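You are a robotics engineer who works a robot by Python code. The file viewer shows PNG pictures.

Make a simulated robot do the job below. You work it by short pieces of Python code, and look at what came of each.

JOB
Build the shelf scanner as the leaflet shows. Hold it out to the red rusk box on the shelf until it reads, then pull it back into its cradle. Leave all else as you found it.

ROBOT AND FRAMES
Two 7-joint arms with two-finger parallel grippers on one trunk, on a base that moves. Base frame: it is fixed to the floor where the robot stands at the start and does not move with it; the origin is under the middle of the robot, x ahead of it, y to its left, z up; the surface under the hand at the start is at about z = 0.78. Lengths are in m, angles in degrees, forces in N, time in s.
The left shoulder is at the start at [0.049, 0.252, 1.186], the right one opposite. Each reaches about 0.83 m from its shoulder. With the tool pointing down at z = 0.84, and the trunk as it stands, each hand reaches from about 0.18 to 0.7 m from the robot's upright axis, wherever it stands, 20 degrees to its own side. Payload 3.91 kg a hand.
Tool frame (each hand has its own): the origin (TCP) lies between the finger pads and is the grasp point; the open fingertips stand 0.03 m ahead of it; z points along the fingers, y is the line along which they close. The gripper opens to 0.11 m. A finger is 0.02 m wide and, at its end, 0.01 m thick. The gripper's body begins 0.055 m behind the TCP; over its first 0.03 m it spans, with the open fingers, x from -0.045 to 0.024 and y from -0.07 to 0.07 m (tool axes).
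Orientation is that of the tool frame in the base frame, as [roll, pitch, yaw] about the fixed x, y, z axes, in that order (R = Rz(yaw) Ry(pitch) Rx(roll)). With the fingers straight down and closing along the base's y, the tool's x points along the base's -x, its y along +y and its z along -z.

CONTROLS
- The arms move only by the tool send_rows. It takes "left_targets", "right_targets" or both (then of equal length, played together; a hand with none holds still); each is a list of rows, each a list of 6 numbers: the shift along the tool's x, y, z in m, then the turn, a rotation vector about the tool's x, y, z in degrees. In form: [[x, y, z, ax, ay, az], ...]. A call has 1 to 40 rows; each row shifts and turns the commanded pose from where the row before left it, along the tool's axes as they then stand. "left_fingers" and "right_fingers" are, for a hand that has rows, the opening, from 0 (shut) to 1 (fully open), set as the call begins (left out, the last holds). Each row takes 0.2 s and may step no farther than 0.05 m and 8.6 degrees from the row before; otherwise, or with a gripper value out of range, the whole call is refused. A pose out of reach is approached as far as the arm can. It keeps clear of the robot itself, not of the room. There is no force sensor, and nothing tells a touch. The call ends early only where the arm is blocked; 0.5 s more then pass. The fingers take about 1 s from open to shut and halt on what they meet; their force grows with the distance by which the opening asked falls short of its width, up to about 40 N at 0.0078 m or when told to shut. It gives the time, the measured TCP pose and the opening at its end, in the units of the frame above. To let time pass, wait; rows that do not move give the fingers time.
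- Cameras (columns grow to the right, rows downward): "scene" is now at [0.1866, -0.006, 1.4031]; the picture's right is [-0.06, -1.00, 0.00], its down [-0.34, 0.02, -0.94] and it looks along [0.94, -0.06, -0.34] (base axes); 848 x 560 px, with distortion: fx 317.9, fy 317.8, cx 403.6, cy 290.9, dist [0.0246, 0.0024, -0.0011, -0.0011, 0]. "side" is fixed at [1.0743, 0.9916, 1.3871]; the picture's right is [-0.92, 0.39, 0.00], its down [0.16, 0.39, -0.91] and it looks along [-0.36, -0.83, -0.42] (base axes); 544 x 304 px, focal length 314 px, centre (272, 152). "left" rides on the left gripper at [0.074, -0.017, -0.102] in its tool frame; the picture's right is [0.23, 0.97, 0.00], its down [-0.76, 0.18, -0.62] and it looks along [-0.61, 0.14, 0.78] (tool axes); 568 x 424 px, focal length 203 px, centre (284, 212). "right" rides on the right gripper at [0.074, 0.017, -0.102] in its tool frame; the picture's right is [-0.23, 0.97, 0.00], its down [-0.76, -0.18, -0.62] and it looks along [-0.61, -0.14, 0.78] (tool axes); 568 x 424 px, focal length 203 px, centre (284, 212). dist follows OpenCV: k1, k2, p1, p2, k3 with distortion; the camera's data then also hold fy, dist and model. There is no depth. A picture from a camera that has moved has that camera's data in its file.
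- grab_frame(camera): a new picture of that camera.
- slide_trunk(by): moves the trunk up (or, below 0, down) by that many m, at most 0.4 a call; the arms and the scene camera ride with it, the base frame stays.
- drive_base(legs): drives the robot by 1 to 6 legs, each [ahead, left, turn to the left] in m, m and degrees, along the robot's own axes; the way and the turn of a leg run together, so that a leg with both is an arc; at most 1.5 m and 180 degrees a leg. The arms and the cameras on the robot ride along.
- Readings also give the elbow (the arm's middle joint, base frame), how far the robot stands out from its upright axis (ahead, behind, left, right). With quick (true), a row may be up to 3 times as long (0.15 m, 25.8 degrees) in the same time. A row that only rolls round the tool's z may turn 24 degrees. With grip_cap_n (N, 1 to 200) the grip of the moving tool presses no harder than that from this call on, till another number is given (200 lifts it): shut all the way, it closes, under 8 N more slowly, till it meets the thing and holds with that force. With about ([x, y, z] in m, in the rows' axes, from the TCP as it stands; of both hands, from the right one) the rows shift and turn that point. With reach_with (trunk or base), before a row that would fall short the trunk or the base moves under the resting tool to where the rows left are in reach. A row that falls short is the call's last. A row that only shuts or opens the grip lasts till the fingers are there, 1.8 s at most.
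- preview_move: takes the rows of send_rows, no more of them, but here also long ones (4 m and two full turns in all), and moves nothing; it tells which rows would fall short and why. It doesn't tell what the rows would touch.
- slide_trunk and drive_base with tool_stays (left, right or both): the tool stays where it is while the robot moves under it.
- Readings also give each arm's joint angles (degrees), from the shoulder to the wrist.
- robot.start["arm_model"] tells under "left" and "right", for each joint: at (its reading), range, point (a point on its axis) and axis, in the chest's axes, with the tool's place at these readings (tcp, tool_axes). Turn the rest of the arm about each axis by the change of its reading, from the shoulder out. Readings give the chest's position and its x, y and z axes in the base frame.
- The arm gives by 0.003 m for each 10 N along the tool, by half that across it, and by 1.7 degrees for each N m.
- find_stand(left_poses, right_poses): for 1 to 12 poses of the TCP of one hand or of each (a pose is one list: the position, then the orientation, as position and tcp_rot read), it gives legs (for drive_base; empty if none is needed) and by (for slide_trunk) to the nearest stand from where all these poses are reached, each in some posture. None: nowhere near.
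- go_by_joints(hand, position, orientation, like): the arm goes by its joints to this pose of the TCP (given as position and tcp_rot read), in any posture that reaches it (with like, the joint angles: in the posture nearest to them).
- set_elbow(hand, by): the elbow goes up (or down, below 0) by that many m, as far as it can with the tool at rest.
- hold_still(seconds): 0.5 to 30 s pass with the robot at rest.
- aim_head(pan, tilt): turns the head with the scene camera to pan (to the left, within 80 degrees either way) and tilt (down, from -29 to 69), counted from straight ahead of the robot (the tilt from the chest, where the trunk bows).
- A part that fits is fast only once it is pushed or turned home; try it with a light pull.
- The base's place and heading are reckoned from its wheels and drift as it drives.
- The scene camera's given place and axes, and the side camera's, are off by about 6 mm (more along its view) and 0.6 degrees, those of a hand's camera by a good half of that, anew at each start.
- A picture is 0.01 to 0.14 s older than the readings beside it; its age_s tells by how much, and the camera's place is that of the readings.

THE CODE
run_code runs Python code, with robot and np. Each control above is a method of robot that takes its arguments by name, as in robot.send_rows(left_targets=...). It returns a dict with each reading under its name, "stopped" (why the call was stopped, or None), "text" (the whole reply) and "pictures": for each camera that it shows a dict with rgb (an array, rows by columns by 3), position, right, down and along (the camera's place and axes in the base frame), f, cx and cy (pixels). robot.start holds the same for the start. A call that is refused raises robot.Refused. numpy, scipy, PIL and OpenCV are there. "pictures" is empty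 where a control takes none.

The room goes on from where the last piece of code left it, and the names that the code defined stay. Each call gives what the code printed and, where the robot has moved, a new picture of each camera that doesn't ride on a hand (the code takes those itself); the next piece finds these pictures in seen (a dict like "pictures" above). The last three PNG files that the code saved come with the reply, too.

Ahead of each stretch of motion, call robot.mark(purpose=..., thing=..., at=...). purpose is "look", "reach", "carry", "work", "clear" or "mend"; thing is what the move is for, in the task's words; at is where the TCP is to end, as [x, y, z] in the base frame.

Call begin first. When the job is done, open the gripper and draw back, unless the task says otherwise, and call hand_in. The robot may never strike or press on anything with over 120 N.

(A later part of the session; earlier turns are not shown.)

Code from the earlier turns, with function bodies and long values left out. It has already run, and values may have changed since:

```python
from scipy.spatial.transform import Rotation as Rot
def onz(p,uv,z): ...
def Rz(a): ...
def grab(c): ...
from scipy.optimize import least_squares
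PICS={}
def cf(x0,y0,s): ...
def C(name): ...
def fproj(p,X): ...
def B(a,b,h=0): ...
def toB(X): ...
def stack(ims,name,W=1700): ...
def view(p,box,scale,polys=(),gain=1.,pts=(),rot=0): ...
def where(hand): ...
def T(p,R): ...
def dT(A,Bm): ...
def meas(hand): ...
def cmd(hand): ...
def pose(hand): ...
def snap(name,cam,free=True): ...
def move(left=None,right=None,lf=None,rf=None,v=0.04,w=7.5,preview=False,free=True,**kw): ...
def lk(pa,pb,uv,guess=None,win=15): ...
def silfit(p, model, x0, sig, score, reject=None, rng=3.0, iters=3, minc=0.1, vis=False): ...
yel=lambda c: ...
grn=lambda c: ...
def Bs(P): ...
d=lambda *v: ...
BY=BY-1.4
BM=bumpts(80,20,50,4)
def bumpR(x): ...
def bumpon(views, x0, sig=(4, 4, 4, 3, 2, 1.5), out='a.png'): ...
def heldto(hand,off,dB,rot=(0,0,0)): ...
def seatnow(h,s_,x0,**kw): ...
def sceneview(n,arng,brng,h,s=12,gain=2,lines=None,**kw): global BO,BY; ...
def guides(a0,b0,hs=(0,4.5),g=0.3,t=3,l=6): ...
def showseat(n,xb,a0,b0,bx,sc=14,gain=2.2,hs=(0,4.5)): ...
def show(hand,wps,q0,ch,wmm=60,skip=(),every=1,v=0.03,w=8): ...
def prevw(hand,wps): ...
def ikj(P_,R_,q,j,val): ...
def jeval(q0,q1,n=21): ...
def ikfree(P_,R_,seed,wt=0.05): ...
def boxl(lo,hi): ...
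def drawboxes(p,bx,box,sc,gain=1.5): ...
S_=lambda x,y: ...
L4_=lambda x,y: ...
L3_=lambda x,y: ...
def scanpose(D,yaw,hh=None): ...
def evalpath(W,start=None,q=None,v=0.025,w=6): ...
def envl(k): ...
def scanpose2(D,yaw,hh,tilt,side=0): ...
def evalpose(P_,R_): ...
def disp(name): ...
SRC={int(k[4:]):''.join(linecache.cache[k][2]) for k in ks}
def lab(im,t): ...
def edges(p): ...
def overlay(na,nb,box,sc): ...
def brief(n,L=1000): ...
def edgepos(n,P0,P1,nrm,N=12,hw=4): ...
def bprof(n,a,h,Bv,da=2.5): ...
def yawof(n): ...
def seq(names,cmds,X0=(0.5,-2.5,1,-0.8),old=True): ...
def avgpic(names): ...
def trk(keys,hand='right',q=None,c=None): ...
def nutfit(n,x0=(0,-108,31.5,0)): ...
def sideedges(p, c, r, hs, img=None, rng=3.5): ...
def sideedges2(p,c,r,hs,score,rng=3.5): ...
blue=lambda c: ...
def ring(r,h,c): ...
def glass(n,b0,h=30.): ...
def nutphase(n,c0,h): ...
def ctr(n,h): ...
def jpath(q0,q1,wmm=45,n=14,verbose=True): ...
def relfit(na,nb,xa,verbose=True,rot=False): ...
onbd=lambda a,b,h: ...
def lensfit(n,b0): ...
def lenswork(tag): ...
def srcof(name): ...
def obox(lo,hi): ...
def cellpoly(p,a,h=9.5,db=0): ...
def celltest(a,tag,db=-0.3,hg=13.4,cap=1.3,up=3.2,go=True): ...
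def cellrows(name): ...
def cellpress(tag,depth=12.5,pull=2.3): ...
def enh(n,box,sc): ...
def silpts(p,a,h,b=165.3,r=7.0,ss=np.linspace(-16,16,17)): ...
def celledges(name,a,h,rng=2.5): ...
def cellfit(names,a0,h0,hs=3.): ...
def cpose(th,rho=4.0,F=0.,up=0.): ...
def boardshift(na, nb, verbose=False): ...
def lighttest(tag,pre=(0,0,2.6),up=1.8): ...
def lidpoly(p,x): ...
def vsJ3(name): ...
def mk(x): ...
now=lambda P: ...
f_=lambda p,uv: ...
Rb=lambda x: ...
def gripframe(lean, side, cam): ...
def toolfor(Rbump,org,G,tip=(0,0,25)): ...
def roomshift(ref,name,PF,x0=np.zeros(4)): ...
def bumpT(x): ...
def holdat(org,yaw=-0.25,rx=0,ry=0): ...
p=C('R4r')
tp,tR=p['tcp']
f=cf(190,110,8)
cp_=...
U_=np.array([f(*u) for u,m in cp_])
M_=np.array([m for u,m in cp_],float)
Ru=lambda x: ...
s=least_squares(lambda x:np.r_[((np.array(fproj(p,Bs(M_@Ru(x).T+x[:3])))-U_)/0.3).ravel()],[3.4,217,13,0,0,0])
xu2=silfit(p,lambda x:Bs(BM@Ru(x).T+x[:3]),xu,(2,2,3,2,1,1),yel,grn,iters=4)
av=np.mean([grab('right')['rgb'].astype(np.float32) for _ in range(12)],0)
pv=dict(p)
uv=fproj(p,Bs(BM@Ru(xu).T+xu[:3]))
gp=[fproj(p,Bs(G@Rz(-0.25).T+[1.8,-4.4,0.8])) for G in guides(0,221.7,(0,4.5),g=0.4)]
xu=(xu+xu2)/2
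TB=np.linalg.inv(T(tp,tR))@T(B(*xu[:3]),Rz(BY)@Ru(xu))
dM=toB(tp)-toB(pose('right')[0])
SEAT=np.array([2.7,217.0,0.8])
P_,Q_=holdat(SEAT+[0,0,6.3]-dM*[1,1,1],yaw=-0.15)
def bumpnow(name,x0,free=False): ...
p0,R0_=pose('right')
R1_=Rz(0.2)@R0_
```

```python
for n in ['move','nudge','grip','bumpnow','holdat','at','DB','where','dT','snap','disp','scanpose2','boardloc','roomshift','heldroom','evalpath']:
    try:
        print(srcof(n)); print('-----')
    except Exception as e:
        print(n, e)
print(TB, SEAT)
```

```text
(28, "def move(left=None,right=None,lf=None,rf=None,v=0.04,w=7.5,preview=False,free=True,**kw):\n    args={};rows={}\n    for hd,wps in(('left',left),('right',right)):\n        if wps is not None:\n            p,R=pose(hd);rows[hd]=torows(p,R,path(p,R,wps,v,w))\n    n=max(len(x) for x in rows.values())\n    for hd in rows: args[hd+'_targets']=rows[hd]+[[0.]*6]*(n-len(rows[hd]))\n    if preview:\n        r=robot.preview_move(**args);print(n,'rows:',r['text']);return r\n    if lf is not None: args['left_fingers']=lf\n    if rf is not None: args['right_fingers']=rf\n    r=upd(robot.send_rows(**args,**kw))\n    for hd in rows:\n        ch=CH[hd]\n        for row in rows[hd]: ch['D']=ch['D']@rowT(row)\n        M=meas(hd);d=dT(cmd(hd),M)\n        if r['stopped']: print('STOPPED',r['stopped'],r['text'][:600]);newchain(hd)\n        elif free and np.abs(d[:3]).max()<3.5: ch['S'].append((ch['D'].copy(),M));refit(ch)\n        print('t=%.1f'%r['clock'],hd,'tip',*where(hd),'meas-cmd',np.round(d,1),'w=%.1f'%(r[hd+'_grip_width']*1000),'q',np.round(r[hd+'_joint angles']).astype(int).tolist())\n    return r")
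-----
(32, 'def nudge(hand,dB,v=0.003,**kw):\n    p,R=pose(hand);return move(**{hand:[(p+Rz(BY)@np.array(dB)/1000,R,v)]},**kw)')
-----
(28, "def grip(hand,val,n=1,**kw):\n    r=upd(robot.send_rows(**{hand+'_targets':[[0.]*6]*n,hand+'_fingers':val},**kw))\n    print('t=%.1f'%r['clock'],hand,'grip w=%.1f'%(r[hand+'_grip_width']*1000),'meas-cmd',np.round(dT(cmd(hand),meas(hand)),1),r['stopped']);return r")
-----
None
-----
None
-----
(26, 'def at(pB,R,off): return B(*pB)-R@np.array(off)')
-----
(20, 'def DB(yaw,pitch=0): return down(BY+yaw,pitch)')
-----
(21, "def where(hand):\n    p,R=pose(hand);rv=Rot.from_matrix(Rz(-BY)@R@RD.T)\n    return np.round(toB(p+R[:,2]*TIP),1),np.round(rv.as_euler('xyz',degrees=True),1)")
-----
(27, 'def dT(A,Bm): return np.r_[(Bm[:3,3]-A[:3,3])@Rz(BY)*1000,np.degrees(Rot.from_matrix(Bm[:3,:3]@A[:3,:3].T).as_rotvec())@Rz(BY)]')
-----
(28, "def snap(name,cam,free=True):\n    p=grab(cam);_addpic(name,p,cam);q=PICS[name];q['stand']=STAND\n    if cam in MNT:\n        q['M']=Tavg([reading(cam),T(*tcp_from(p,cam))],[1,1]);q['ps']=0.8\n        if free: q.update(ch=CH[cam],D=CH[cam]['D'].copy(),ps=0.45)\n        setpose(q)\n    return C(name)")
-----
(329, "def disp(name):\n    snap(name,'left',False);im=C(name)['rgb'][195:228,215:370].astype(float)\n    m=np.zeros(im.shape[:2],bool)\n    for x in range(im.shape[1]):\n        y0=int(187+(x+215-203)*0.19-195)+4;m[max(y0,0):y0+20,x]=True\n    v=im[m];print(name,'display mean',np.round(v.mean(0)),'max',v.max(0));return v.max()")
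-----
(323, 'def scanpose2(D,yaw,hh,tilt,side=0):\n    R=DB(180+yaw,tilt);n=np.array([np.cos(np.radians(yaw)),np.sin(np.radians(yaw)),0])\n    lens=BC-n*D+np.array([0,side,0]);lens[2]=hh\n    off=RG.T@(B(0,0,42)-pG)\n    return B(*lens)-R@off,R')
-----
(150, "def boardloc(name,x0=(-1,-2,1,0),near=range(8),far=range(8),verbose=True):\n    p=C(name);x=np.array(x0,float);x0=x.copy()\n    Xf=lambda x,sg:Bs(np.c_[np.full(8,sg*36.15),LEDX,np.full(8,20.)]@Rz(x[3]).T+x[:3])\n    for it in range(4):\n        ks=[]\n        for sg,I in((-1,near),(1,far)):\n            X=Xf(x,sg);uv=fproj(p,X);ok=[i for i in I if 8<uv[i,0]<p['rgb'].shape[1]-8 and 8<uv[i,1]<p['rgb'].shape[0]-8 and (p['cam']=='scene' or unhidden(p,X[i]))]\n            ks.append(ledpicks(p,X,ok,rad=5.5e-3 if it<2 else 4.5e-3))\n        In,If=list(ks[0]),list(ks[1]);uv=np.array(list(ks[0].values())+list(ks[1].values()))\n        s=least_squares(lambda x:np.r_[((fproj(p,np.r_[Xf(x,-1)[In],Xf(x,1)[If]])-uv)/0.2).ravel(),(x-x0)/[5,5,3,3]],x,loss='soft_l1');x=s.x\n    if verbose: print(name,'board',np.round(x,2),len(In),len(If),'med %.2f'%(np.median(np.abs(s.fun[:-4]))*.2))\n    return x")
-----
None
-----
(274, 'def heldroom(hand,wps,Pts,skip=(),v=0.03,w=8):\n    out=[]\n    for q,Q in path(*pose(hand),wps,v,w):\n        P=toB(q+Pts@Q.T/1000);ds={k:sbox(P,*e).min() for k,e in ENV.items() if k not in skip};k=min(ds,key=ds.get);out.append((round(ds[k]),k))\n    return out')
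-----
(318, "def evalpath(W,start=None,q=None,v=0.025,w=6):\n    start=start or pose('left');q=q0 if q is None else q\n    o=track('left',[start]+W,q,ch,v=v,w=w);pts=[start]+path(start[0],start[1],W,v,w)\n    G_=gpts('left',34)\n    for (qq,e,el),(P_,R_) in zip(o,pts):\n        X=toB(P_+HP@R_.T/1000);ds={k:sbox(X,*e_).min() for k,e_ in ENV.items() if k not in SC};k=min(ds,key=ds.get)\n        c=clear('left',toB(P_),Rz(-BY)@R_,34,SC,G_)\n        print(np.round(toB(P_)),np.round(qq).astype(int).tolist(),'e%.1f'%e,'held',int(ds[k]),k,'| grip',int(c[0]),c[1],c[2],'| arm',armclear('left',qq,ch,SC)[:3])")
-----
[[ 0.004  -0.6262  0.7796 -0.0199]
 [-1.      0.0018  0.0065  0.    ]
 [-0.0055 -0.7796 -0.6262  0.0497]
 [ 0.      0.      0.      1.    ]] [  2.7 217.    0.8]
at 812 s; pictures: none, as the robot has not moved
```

```python
import linecache,re
ks=sorted([k for k in linecache.cache if re.fullmatch(r'code\d+',k)],key=lambda k:int(k[4:]))
for k in ks: SRC[int(k[4:])]=''.join(linecache.cache[k][2])
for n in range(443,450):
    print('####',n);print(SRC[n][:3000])
```

```text
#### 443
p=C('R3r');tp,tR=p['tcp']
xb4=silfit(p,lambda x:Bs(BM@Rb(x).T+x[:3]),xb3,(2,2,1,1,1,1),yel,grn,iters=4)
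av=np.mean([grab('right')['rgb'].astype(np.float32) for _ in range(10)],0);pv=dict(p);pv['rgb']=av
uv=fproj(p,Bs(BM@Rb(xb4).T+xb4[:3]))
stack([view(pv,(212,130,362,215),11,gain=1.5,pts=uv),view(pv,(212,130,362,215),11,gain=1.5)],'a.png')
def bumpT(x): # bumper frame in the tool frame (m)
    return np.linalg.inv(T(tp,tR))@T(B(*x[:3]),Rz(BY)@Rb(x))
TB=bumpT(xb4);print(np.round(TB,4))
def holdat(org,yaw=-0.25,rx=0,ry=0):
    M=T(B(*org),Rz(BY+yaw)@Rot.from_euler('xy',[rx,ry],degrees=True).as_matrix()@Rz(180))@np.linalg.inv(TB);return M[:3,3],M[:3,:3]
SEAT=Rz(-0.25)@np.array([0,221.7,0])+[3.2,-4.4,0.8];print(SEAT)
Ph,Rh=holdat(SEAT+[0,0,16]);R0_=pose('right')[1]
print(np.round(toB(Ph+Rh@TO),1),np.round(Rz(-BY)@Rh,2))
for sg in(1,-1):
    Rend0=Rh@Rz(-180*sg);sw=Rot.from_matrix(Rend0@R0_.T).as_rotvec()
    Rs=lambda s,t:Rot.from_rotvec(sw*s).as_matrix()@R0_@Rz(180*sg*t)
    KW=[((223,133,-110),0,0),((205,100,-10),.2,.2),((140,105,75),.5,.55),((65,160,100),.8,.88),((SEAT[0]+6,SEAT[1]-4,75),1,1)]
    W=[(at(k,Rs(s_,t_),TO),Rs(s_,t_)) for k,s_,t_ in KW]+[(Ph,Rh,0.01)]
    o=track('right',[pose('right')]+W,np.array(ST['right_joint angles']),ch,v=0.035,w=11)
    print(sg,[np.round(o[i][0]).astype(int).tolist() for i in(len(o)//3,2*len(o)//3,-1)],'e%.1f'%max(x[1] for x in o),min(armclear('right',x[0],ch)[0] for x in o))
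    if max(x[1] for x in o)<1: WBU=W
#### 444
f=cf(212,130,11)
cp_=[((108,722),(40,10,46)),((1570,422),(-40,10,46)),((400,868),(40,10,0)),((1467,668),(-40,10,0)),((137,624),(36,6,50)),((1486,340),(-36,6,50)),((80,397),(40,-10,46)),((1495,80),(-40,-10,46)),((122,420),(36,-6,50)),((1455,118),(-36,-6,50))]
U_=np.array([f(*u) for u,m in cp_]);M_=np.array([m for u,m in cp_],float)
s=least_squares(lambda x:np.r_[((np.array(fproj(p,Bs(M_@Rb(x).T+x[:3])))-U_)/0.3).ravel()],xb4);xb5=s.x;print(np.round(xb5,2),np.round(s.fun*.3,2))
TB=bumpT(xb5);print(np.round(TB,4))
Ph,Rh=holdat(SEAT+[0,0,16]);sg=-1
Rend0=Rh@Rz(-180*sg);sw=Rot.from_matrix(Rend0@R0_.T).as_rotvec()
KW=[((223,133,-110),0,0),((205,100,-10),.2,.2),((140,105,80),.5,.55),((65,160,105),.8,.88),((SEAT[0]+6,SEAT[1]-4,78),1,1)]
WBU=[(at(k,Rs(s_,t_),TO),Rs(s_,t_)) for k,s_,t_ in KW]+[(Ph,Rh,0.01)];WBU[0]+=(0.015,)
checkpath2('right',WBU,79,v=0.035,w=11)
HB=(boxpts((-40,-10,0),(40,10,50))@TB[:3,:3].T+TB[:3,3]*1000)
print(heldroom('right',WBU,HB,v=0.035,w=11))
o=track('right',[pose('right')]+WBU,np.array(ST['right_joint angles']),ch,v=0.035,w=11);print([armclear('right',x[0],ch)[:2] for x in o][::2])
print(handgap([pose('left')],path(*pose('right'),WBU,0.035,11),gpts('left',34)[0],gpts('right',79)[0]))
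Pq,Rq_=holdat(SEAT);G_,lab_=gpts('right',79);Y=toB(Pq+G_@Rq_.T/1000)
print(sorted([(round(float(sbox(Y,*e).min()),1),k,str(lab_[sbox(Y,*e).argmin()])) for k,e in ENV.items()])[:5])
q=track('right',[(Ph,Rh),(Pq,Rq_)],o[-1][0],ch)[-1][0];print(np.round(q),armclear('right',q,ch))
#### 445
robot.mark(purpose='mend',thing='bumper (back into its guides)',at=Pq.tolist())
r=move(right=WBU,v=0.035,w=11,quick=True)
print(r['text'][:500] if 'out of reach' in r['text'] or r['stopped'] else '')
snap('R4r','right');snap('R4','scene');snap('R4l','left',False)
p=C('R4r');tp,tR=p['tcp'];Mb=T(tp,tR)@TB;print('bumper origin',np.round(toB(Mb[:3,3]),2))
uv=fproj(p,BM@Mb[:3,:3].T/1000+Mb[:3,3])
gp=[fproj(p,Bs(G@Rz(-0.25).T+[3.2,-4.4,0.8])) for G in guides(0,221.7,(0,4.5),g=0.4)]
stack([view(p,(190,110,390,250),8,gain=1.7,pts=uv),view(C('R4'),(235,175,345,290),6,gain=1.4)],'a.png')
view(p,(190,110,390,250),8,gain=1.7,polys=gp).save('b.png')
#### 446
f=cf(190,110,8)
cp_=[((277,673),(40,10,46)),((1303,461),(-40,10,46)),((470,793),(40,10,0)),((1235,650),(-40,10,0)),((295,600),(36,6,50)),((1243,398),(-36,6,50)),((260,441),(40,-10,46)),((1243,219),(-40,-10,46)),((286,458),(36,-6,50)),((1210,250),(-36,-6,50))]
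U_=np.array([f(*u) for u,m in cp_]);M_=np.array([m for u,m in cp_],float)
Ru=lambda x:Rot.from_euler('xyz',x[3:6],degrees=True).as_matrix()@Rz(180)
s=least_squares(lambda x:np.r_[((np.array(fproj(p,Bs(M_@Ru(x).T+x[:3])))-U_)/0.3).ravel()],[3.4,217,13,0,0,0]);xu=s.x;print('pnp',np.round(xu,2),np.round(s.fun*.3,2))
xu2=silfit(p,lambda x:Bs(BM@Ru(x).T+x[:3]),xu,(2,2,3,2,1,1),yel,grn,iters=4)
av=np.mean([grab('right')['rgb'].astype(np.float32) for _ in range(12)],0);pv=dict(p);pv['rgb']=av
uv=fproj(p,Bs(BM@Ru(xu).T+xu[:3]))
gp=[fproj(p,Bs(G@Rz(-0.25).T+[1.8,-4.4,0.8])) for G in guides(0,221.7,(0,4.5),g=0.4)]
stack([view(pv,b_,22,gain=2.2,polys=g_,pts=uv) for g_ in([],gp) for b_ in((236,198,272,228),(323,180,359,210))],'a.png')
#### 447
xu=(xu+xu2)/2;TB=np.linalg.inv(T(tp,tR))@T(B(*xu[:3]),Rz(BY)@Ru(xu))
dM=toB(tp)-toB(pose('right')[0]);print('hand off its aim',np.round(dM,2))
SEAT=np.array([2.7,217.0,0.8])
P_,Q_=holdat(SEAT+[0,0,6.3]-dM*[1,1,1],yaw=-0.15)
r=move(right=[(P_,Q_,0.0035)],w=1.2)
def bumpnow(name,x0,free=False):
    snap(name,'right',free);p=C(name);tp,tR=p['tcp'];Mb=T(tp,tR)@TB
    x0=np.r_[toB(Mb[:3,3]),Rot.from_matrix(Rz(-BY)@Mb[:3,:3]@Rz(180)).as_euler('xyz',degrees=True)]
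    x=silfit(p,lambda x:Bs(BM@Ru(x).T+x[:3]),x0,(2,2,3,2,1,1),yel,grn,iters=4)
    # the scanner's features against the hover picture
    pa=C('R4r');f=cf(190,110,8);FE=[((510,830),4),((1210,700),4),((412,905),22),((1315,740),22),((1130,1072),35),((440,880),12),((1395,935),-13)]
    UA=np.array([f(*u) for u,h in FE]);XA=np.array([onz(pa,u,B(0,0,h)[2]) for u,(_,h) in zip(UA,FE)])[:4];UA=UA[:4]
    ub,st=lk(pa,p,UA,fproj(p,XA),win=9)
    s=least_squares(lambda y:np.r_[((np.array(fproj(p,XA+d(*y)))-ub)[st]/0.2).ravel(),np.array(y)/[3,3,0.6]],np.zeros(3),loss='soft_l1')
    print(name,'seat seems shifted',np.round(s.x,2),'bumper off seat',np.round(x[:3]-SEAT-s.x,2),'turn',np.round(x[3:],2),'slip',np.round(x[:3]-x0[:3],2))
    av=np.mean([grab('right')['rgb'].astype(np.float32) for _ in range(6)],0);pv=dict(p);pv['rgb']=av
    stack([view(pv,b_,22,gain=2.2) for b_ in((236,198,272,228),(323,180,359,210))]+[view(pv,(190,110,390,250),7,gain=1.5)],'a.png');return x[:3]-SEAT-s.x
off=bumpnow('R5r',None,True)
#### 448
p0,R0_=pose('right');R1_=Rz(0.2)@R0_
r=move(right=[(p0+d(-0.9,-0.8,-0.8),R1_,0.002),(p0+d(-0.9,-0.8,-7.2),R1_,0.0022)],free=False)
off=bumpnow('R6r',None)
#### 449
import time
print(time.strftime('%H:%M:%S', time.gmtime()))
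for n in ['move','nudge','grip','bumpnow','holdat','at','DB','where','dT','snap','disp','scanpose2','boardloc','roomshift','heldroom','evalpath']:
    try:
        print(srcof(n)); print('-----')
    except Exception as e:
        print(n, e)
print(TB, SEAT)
at 812 s; pictures: none, as the robot has not moved
```

```python
off=bumpnow('R7r',None)
snap('R7','scene');snap('R7l','left',False);snap('R7s','side')
stack([view(C('R7'),(0,0,848,560),1.6,gain=1.2),view(C('R7'),(235,175,345,290),6,gain=1.4)],'b.png')
stack([view(C('R7r'),(0,0,568,424),1.5,gain=1.3),view(C('R7l'),(0,0,568,424),1.5,gain=1.3),view(C('R7s'),(0,0,544,304),2.5,gain=1.2)],'c.png')
print(dT(cmd('right'),meas('right')),where('right'),where('left'))
```

```text
sil [  1.42 216.18   2.1    0.1   -0.05  -0.36] 139 rms 0.16
R7r seat seems shifted [-1.74 -0.96 -1.18] bumper off seat [0.46 0.14 2.49] turn [ 0.1  -0.05 -0.36] slip [ 0.09  0.23 -0.11]
[-0.4616 -0.2812  2.1851 -0.0111  0.0856 -0.245 ] (array([  1.6, 212.5,  28.5]), array([  0.6,  51.2, -89.6])) (array([ 24.7,  28.8, -40.9]), array([  20.9,   89.5, -159.2]))
at 812 s; pictures: a.png, b.png
```

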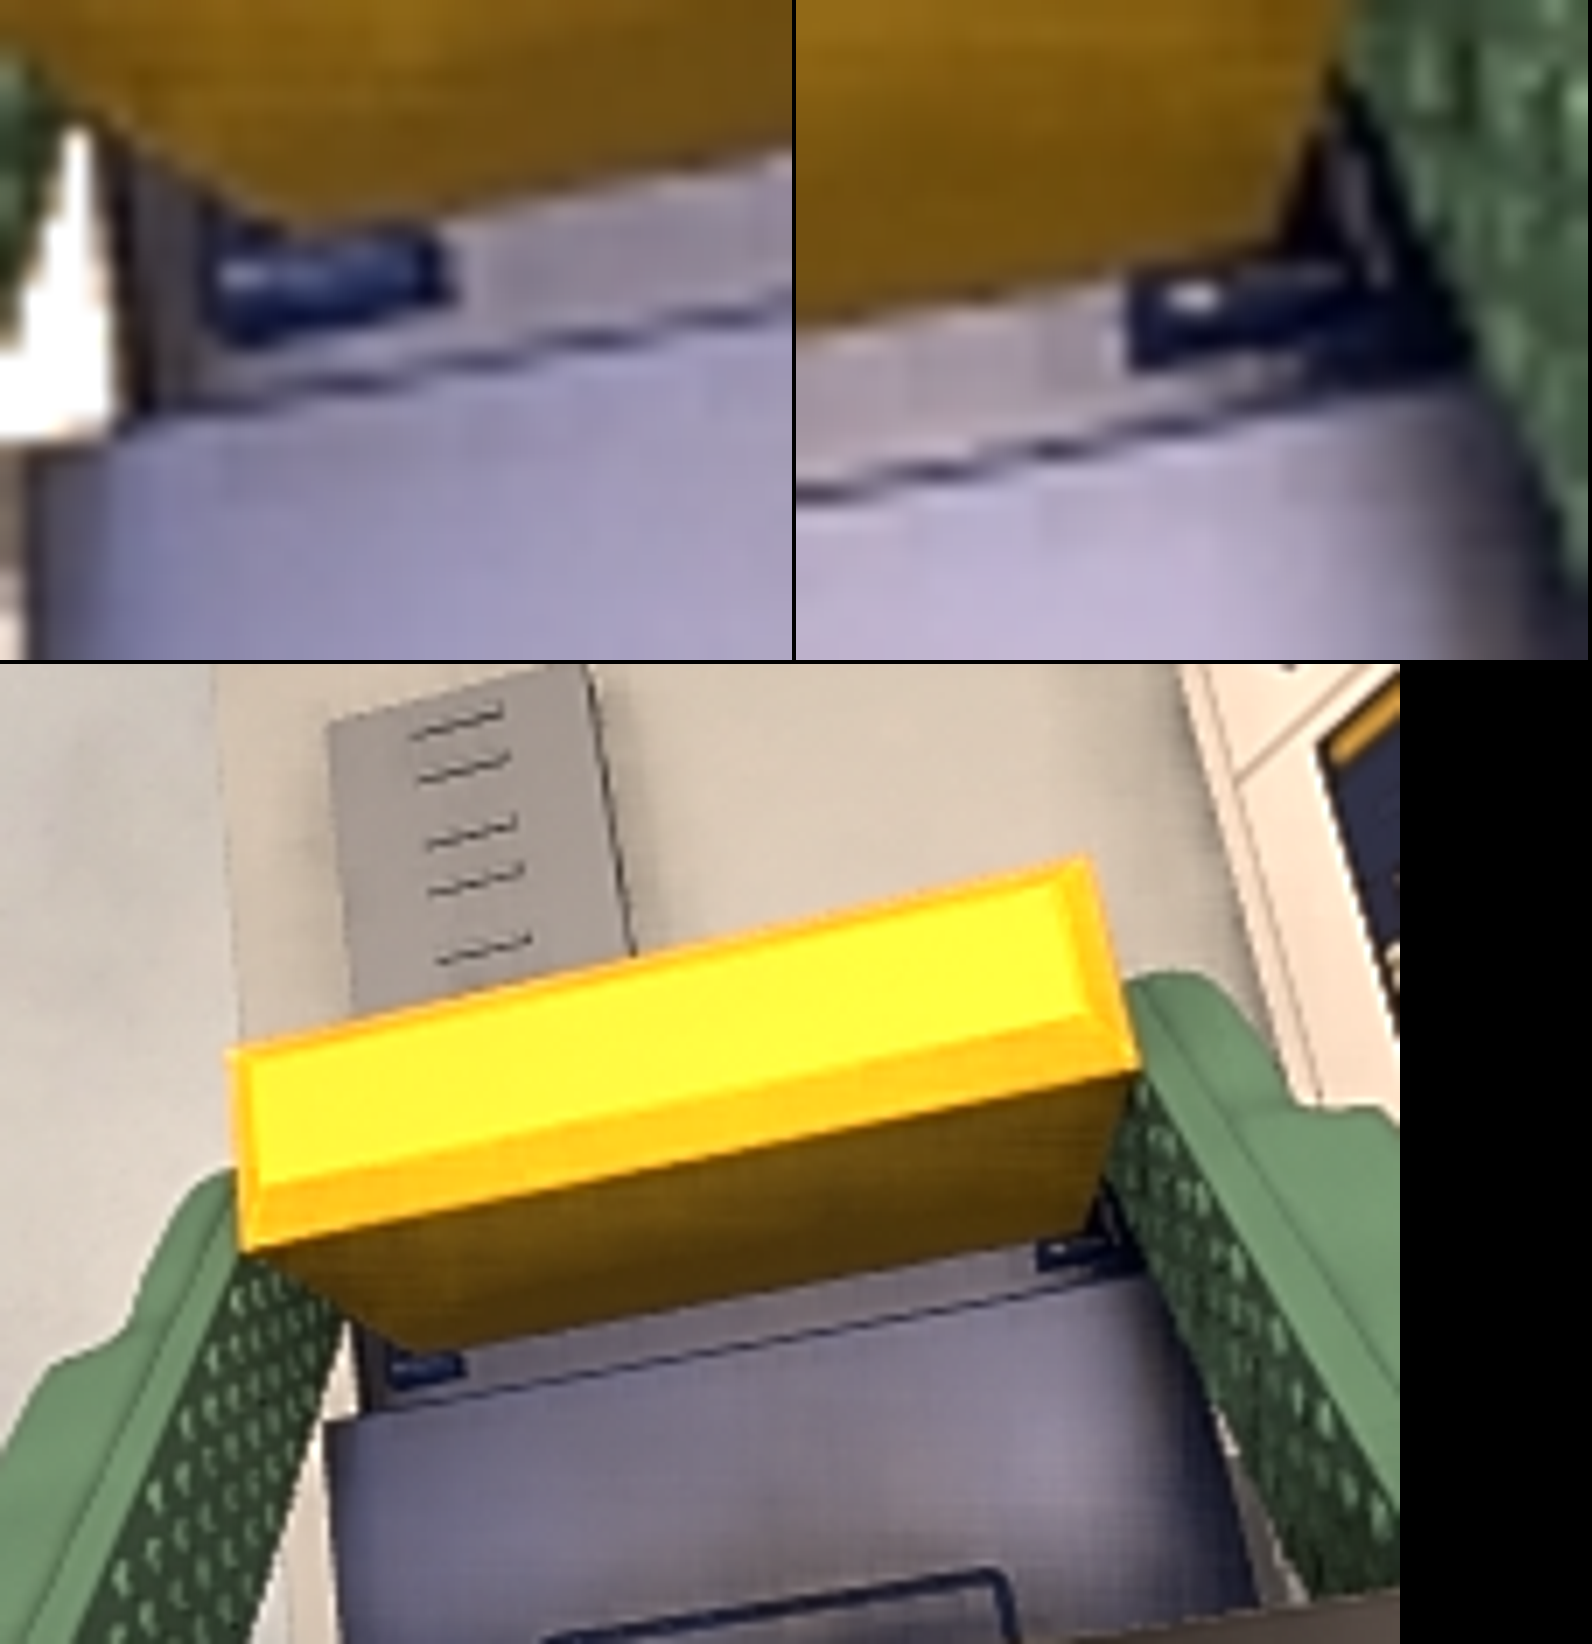

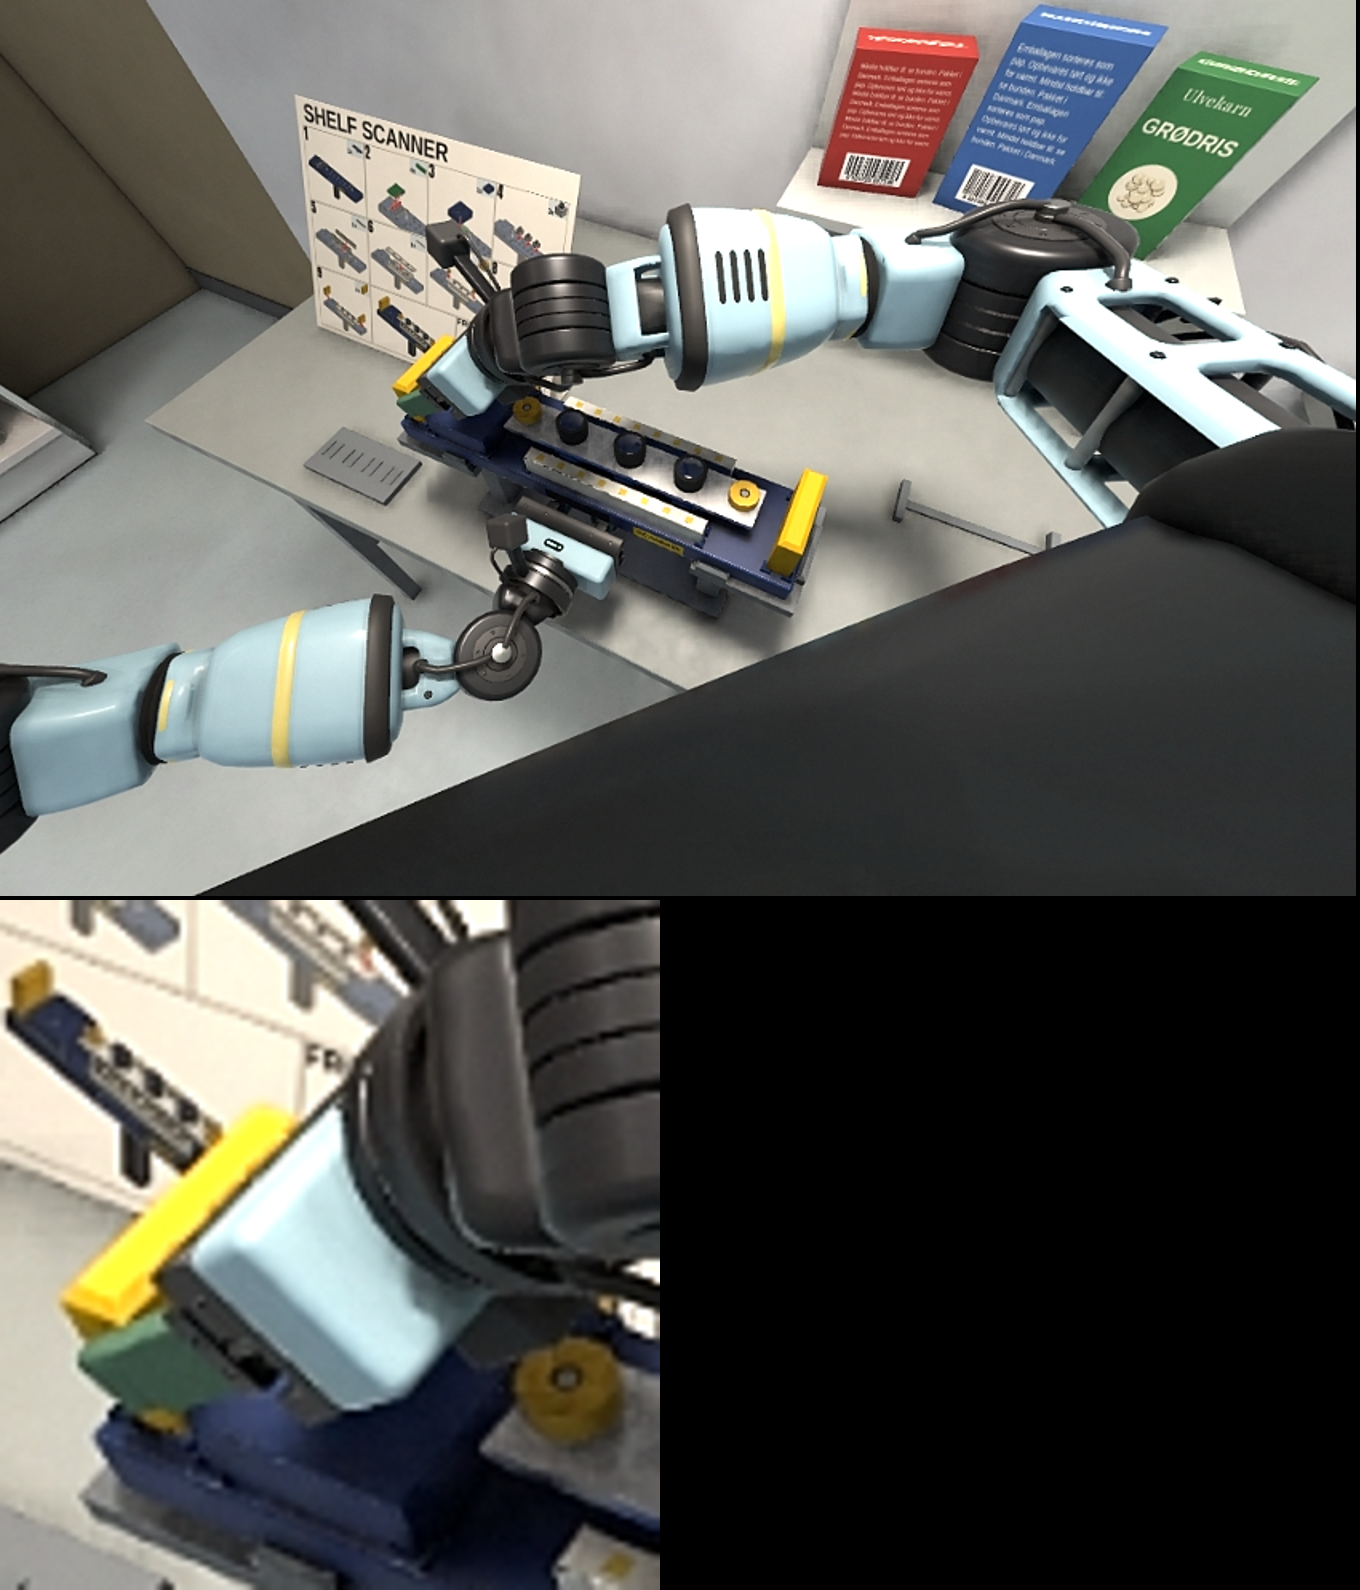

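```python
p0,R0_=pose('right')
robot.mark(purpose='mend',thing='bumper (press home)',at=(p0+d(0,1.0,-3.6)).tolist())
r=move(right=[(p0+d(0,1.0,-3.6),R0_,0.0015)],free=False)
off=bumpnow('R8r',None)
```

```text
t=813.0 right tip [  1.6 213.5  24.9] [  0.6  51.2 -89.6] meas-cmd [-0.6 -1.1  5.4 -0.   0.  -0.2] w=78.7 q [99, 26, -89, 101, -137, 47, 47]
sil [  1.23 216.27   1.63  -0.02  -0.01  -0.28] 138 rms 0.17
R8r seat seems shifted [-1.69 -1.12 -1.03] bumper off seat [0.23 0.4  1.86] turn [-0.02 -0.01 -0.28] slip [ 0.02  0.19 -0.15]
at 813 s; pictures: scene, side, a.png
```

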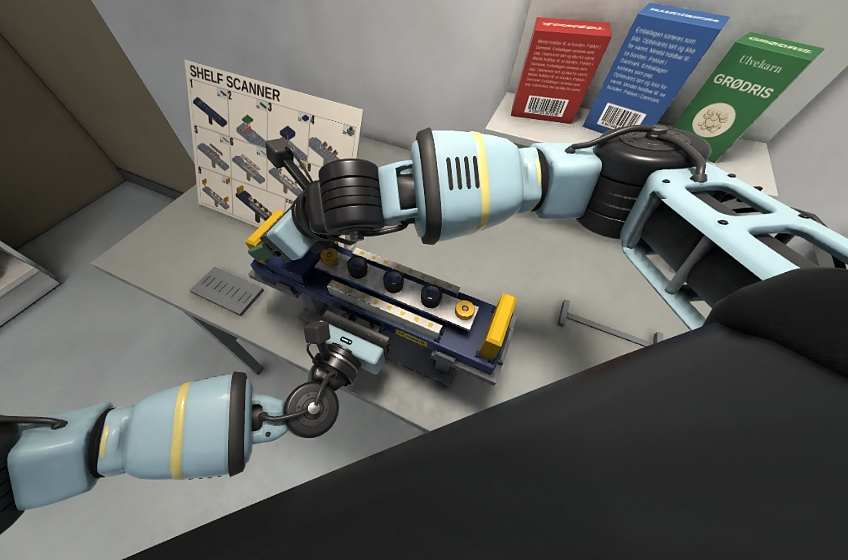

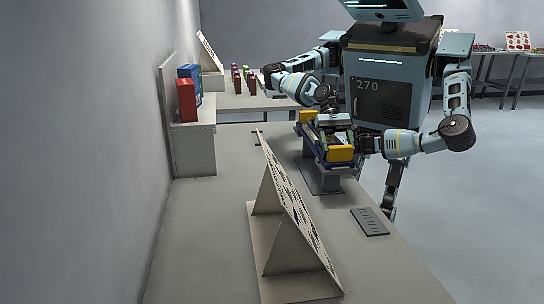

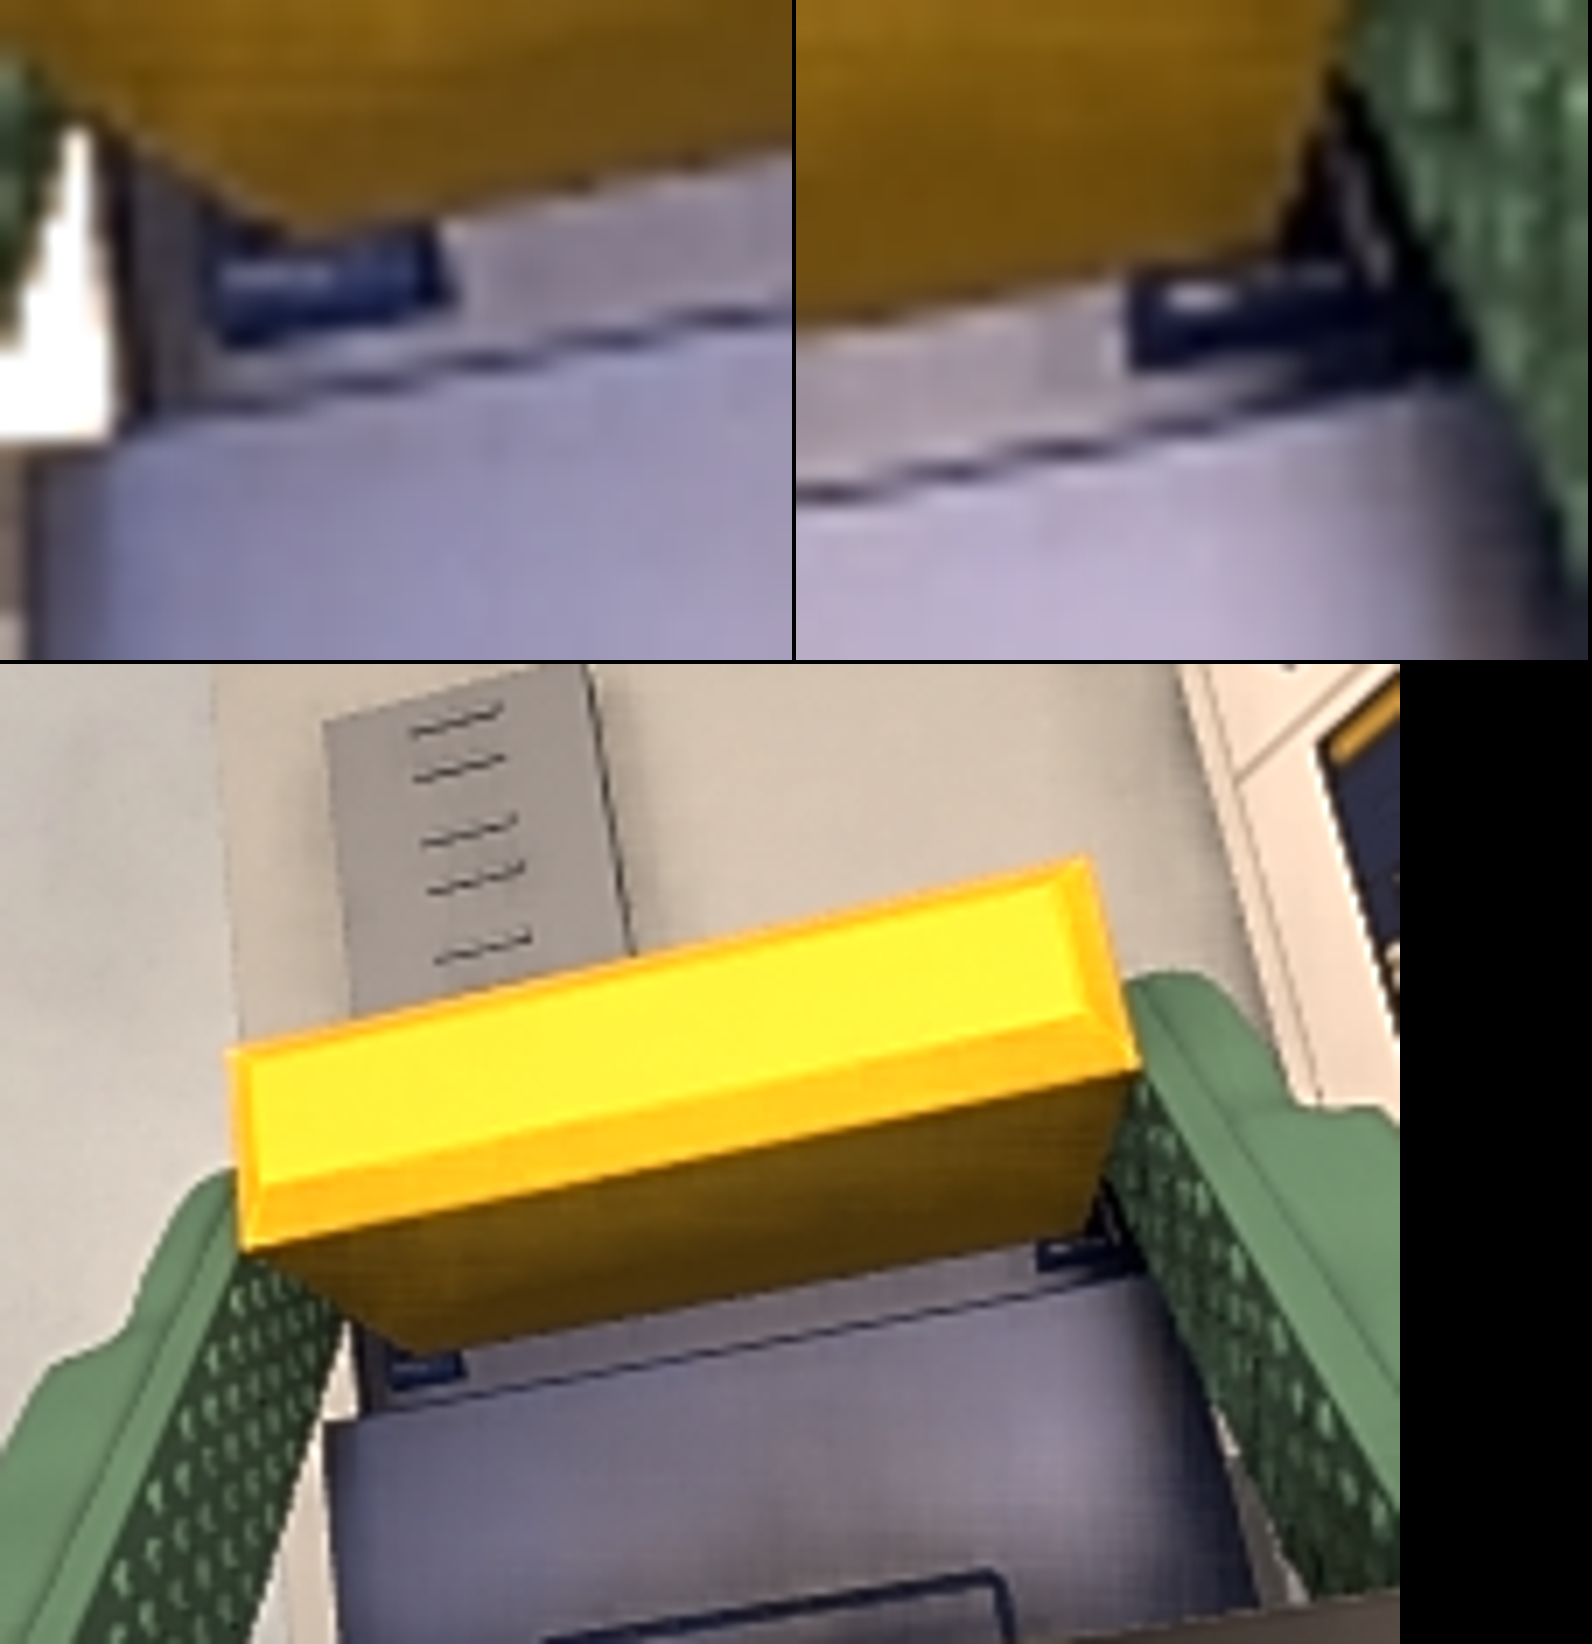

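```python
print([(k,PICS[k].get('cam','?')[:2],PICS[k].get('stand')) for k in list(PICS)[-150:]])
print([k for k in PICS if PICS[k].get('cam')=='side'])
print(srcof('guides'))
p=C('R8r');print(np.round(toB(p['position']),1))
```

```text
[('G5r2', 'ri', 5), ('G5l2', 'le', 5), ('G5l', 'le', 5), ('G6r', 'ri', 5), ('G6l', 'le', 5), ('H0l', 'le', 5), ('H0r', 'ri', 5), ('H0', 'sc', 5), ('H1l', 'le', 6), ('H1r', 'ri', 6), ('H1', 'sc', 6), ('H2r', 'ri', 6), ('H2l', 'le', 6), ('H3l', 'le', 6), ('H4p', 'le', 6), ('H4t', 'le', 6), ('H4d', 'le', 6), ('H5r', 'ri', 6), ('H5a', 'le', 6), ('H5b', 'le', 6), ('H5c', 'le', 6), ('H6d', 'le', 6), ('H7r', 'ri', 6), ('H7d', 'le', 6), ('H7r2', 'ri', 6), ('J0', 'sc', 6), ('J1r', 'ri', 6), ('J1', 'sc', 6), ('J2a', 'ri', 6), ('J2b', 'ri', 6), ('J3a', 'ri', 6), ('J3al', 'le', 6), ('J3b', 'ri', 6), ('J3bl', 'le', 6), ('J4r', 'ri', 6), ('J4', 'sc', 6), ('J4s', 'si', 6), ('J5r', 'ri', 6), ('J5r2', 'ri', 6), ('J5r3', 'ri', 6), ('J6r', 'ri', 6), ('J7a', 'ri', 6), ('J7b', 'ri', 6), ('J8a', 'ri', 6), ('J8b', 'ri', 6), ('J9a', 'ri', 6), ('J9b', 'ri', 6), ('J9c', 'ri', 6), ('K0a', 'ri', 6), ('K0b', 'ri', 6), ('K0c', 'ri', 6), ('K0d', 'le', 6), ('K1a', 'ri', 6), ('K1b', 'ri', 6), ('K1c', 'ri', 6), ('K2a', 'ri', 6), ('K2b', 'ri', 6), ('K3a', 'ri', 6), ('K3b', 'ri', 6), ('K3c', 'ri', 6), ('K3d', 'ri', 6), ('K4o', 'ri', 6), ('K4a', 'ri', 6), ('K4b', 'ri', 6), ('K4c', 'ri', 6), ('K4d', 'ri', 6), ('K4l', 'le', 6), ('K5a', 'ri', 6), ('K5b', 'ri', 6), ('K5c', 'ri', 6), ('K5d', 'ri', 6), ('K6a', 'ri', 6), ('K6b', 'ri', 6), ('K6c', 'ri', 6), ('K7a', 'ri', 6), ('K7b', 'ri', 6), ('K7c0', 'ri', 6), ('K7c1', 'ri', 6), ('K7c2', 'ri', 6), ('K8a', 'ri', 6), ('K8b', 'ri', 6), ('K8c0', 'ri', 6), ('K9a', 'ri', 6), ('K9b', 'ri', 6), ('K9c', 'ri', 6), ('K9d', 'ri', 6), ('K9e',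 'ri', 6), ('K9f0', 'ri', 6), ('K9f1', 'ri', 6), ('K9f2', 'ri', 6), ('K9f3', 'ri', 6), ('K9f4', 'ri', 6), ('K10b', 'ri', 6), ('K10d', 'ri', 6), ('K10l', 'le', 6), ('K11o', 'ri', 6), ('K11a', 'ri', 6), ('K11b', 'ri', 6), ('K11d', 'ri', 6), ('K11l', 'le', 6), ('K12', 'ri', 6), ('K13', 'ri', 6), ('K14', 'ri', 6), ('K15', 'ri', 6), ('K16', 'ri', 6), ('K17', 'ri', 6), ('K17l', 'le', 6), ('K18', 'ri', 6), ('K19', 'ri', 6), ('K19l', 'le', 6), ('M0l', 'le', 6), ('M1r', 'ri', 6), ('M2o', 'ri', 6), ('M2a', 'ri', 6), ('M2al', 'le', 6), ('M2b', 'ri', 6), ('M2bl', 'le', 6), ('M2c', 'ri', 6), ('M2cl', 'le', 6), ('M3r', 'ri', 6), ('M3l', 'le', 6), ('M4l', 'le', 6), ('M5', 'sc', 6), ('M5l', 'le', 6), ('N0', 'sc', 6), ('N0l', 'le', 6), ('N1', 'sc', 7), ('N1l', 'le', 7), ('P0l', 'le', 7), ('P1l', 'le', 7), ('P1', 'sc', 7), ('P1s', 'si', 7), ('Q0', 'sc', 7), ('Q0l', 'le', 7), ('R0l', 'le', 8), ('R1r', 'ri', 8), ('R1l', 'le', 8), ('R2r', 'ri', 8), ('R3r', 'ri', 8), ('R3', 'sc', 8), ('R4r', 'ri', 8), ('R4', 'sc', 8), ('R4l', 'le', 8), ('R5r', 'ri', 8), ('R6r', 'ri', 8), ('R7r', 'ri', 8), ('R7', 'sc', 8), ('R7l', 'le', 8), ('R7s', 'si', 8), ('R8r', 'ri', 8)]
['SD', 'SD1', 'SD2', 'SD3', 'SD4', 'SD5', 'SD6', 'SD7', 'D20', 'D21', 'Dg1', 'Dg3', 'F0s', 'F13s', 'F14s', 'J4s', 'P1s', 'R7s']
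(285, 'def guides(a0,b0,hs=(0,4.5),g=0.3,t=3,l=6):\n    out=[]\n    for sa in(1,-1):\n        for sb in(1,-1):\n            A,Bq=40+g,10+g\n            P=np.array([(A,Bq),(A-l,Bq),(A-l,Bq+t),(A+t,Bq+t),(A+t,Bq-l),(A,Bq-l),(A,Bq)])*[sa,sb]+[a0,b0]\n            for h in hs: out.append(np.c_[P,np.full(7,h)])\n    return out')
[ 14.6 160.2 163.4]
at 813 s; pictures: none, as the robot has not moved
```

```python
snap('R8s','side')
av=np.mean([grab('side')['rgb'].astype(np.float32) for _ in range(10)],0);pv=dict(C('R8s'));pv['rgb']=av
stack([view(C(n),(318,136,362,178),18,gain=1.5) for n in ['F14s','J4s','R8s']]+[view(pv,(318,136,362,178),18,gain=1.5)],'a.png')
stack([view(C(n),(0,0,568,424),0.75,gain=1.3) for n in ['J1r','J4r','J5r','J6r','K12','K14','K16','K18','M1r','M3r','M2o','H0r']],'b.png',1720)
```

```text
at 813 s; pictures: a.png, b.png
```

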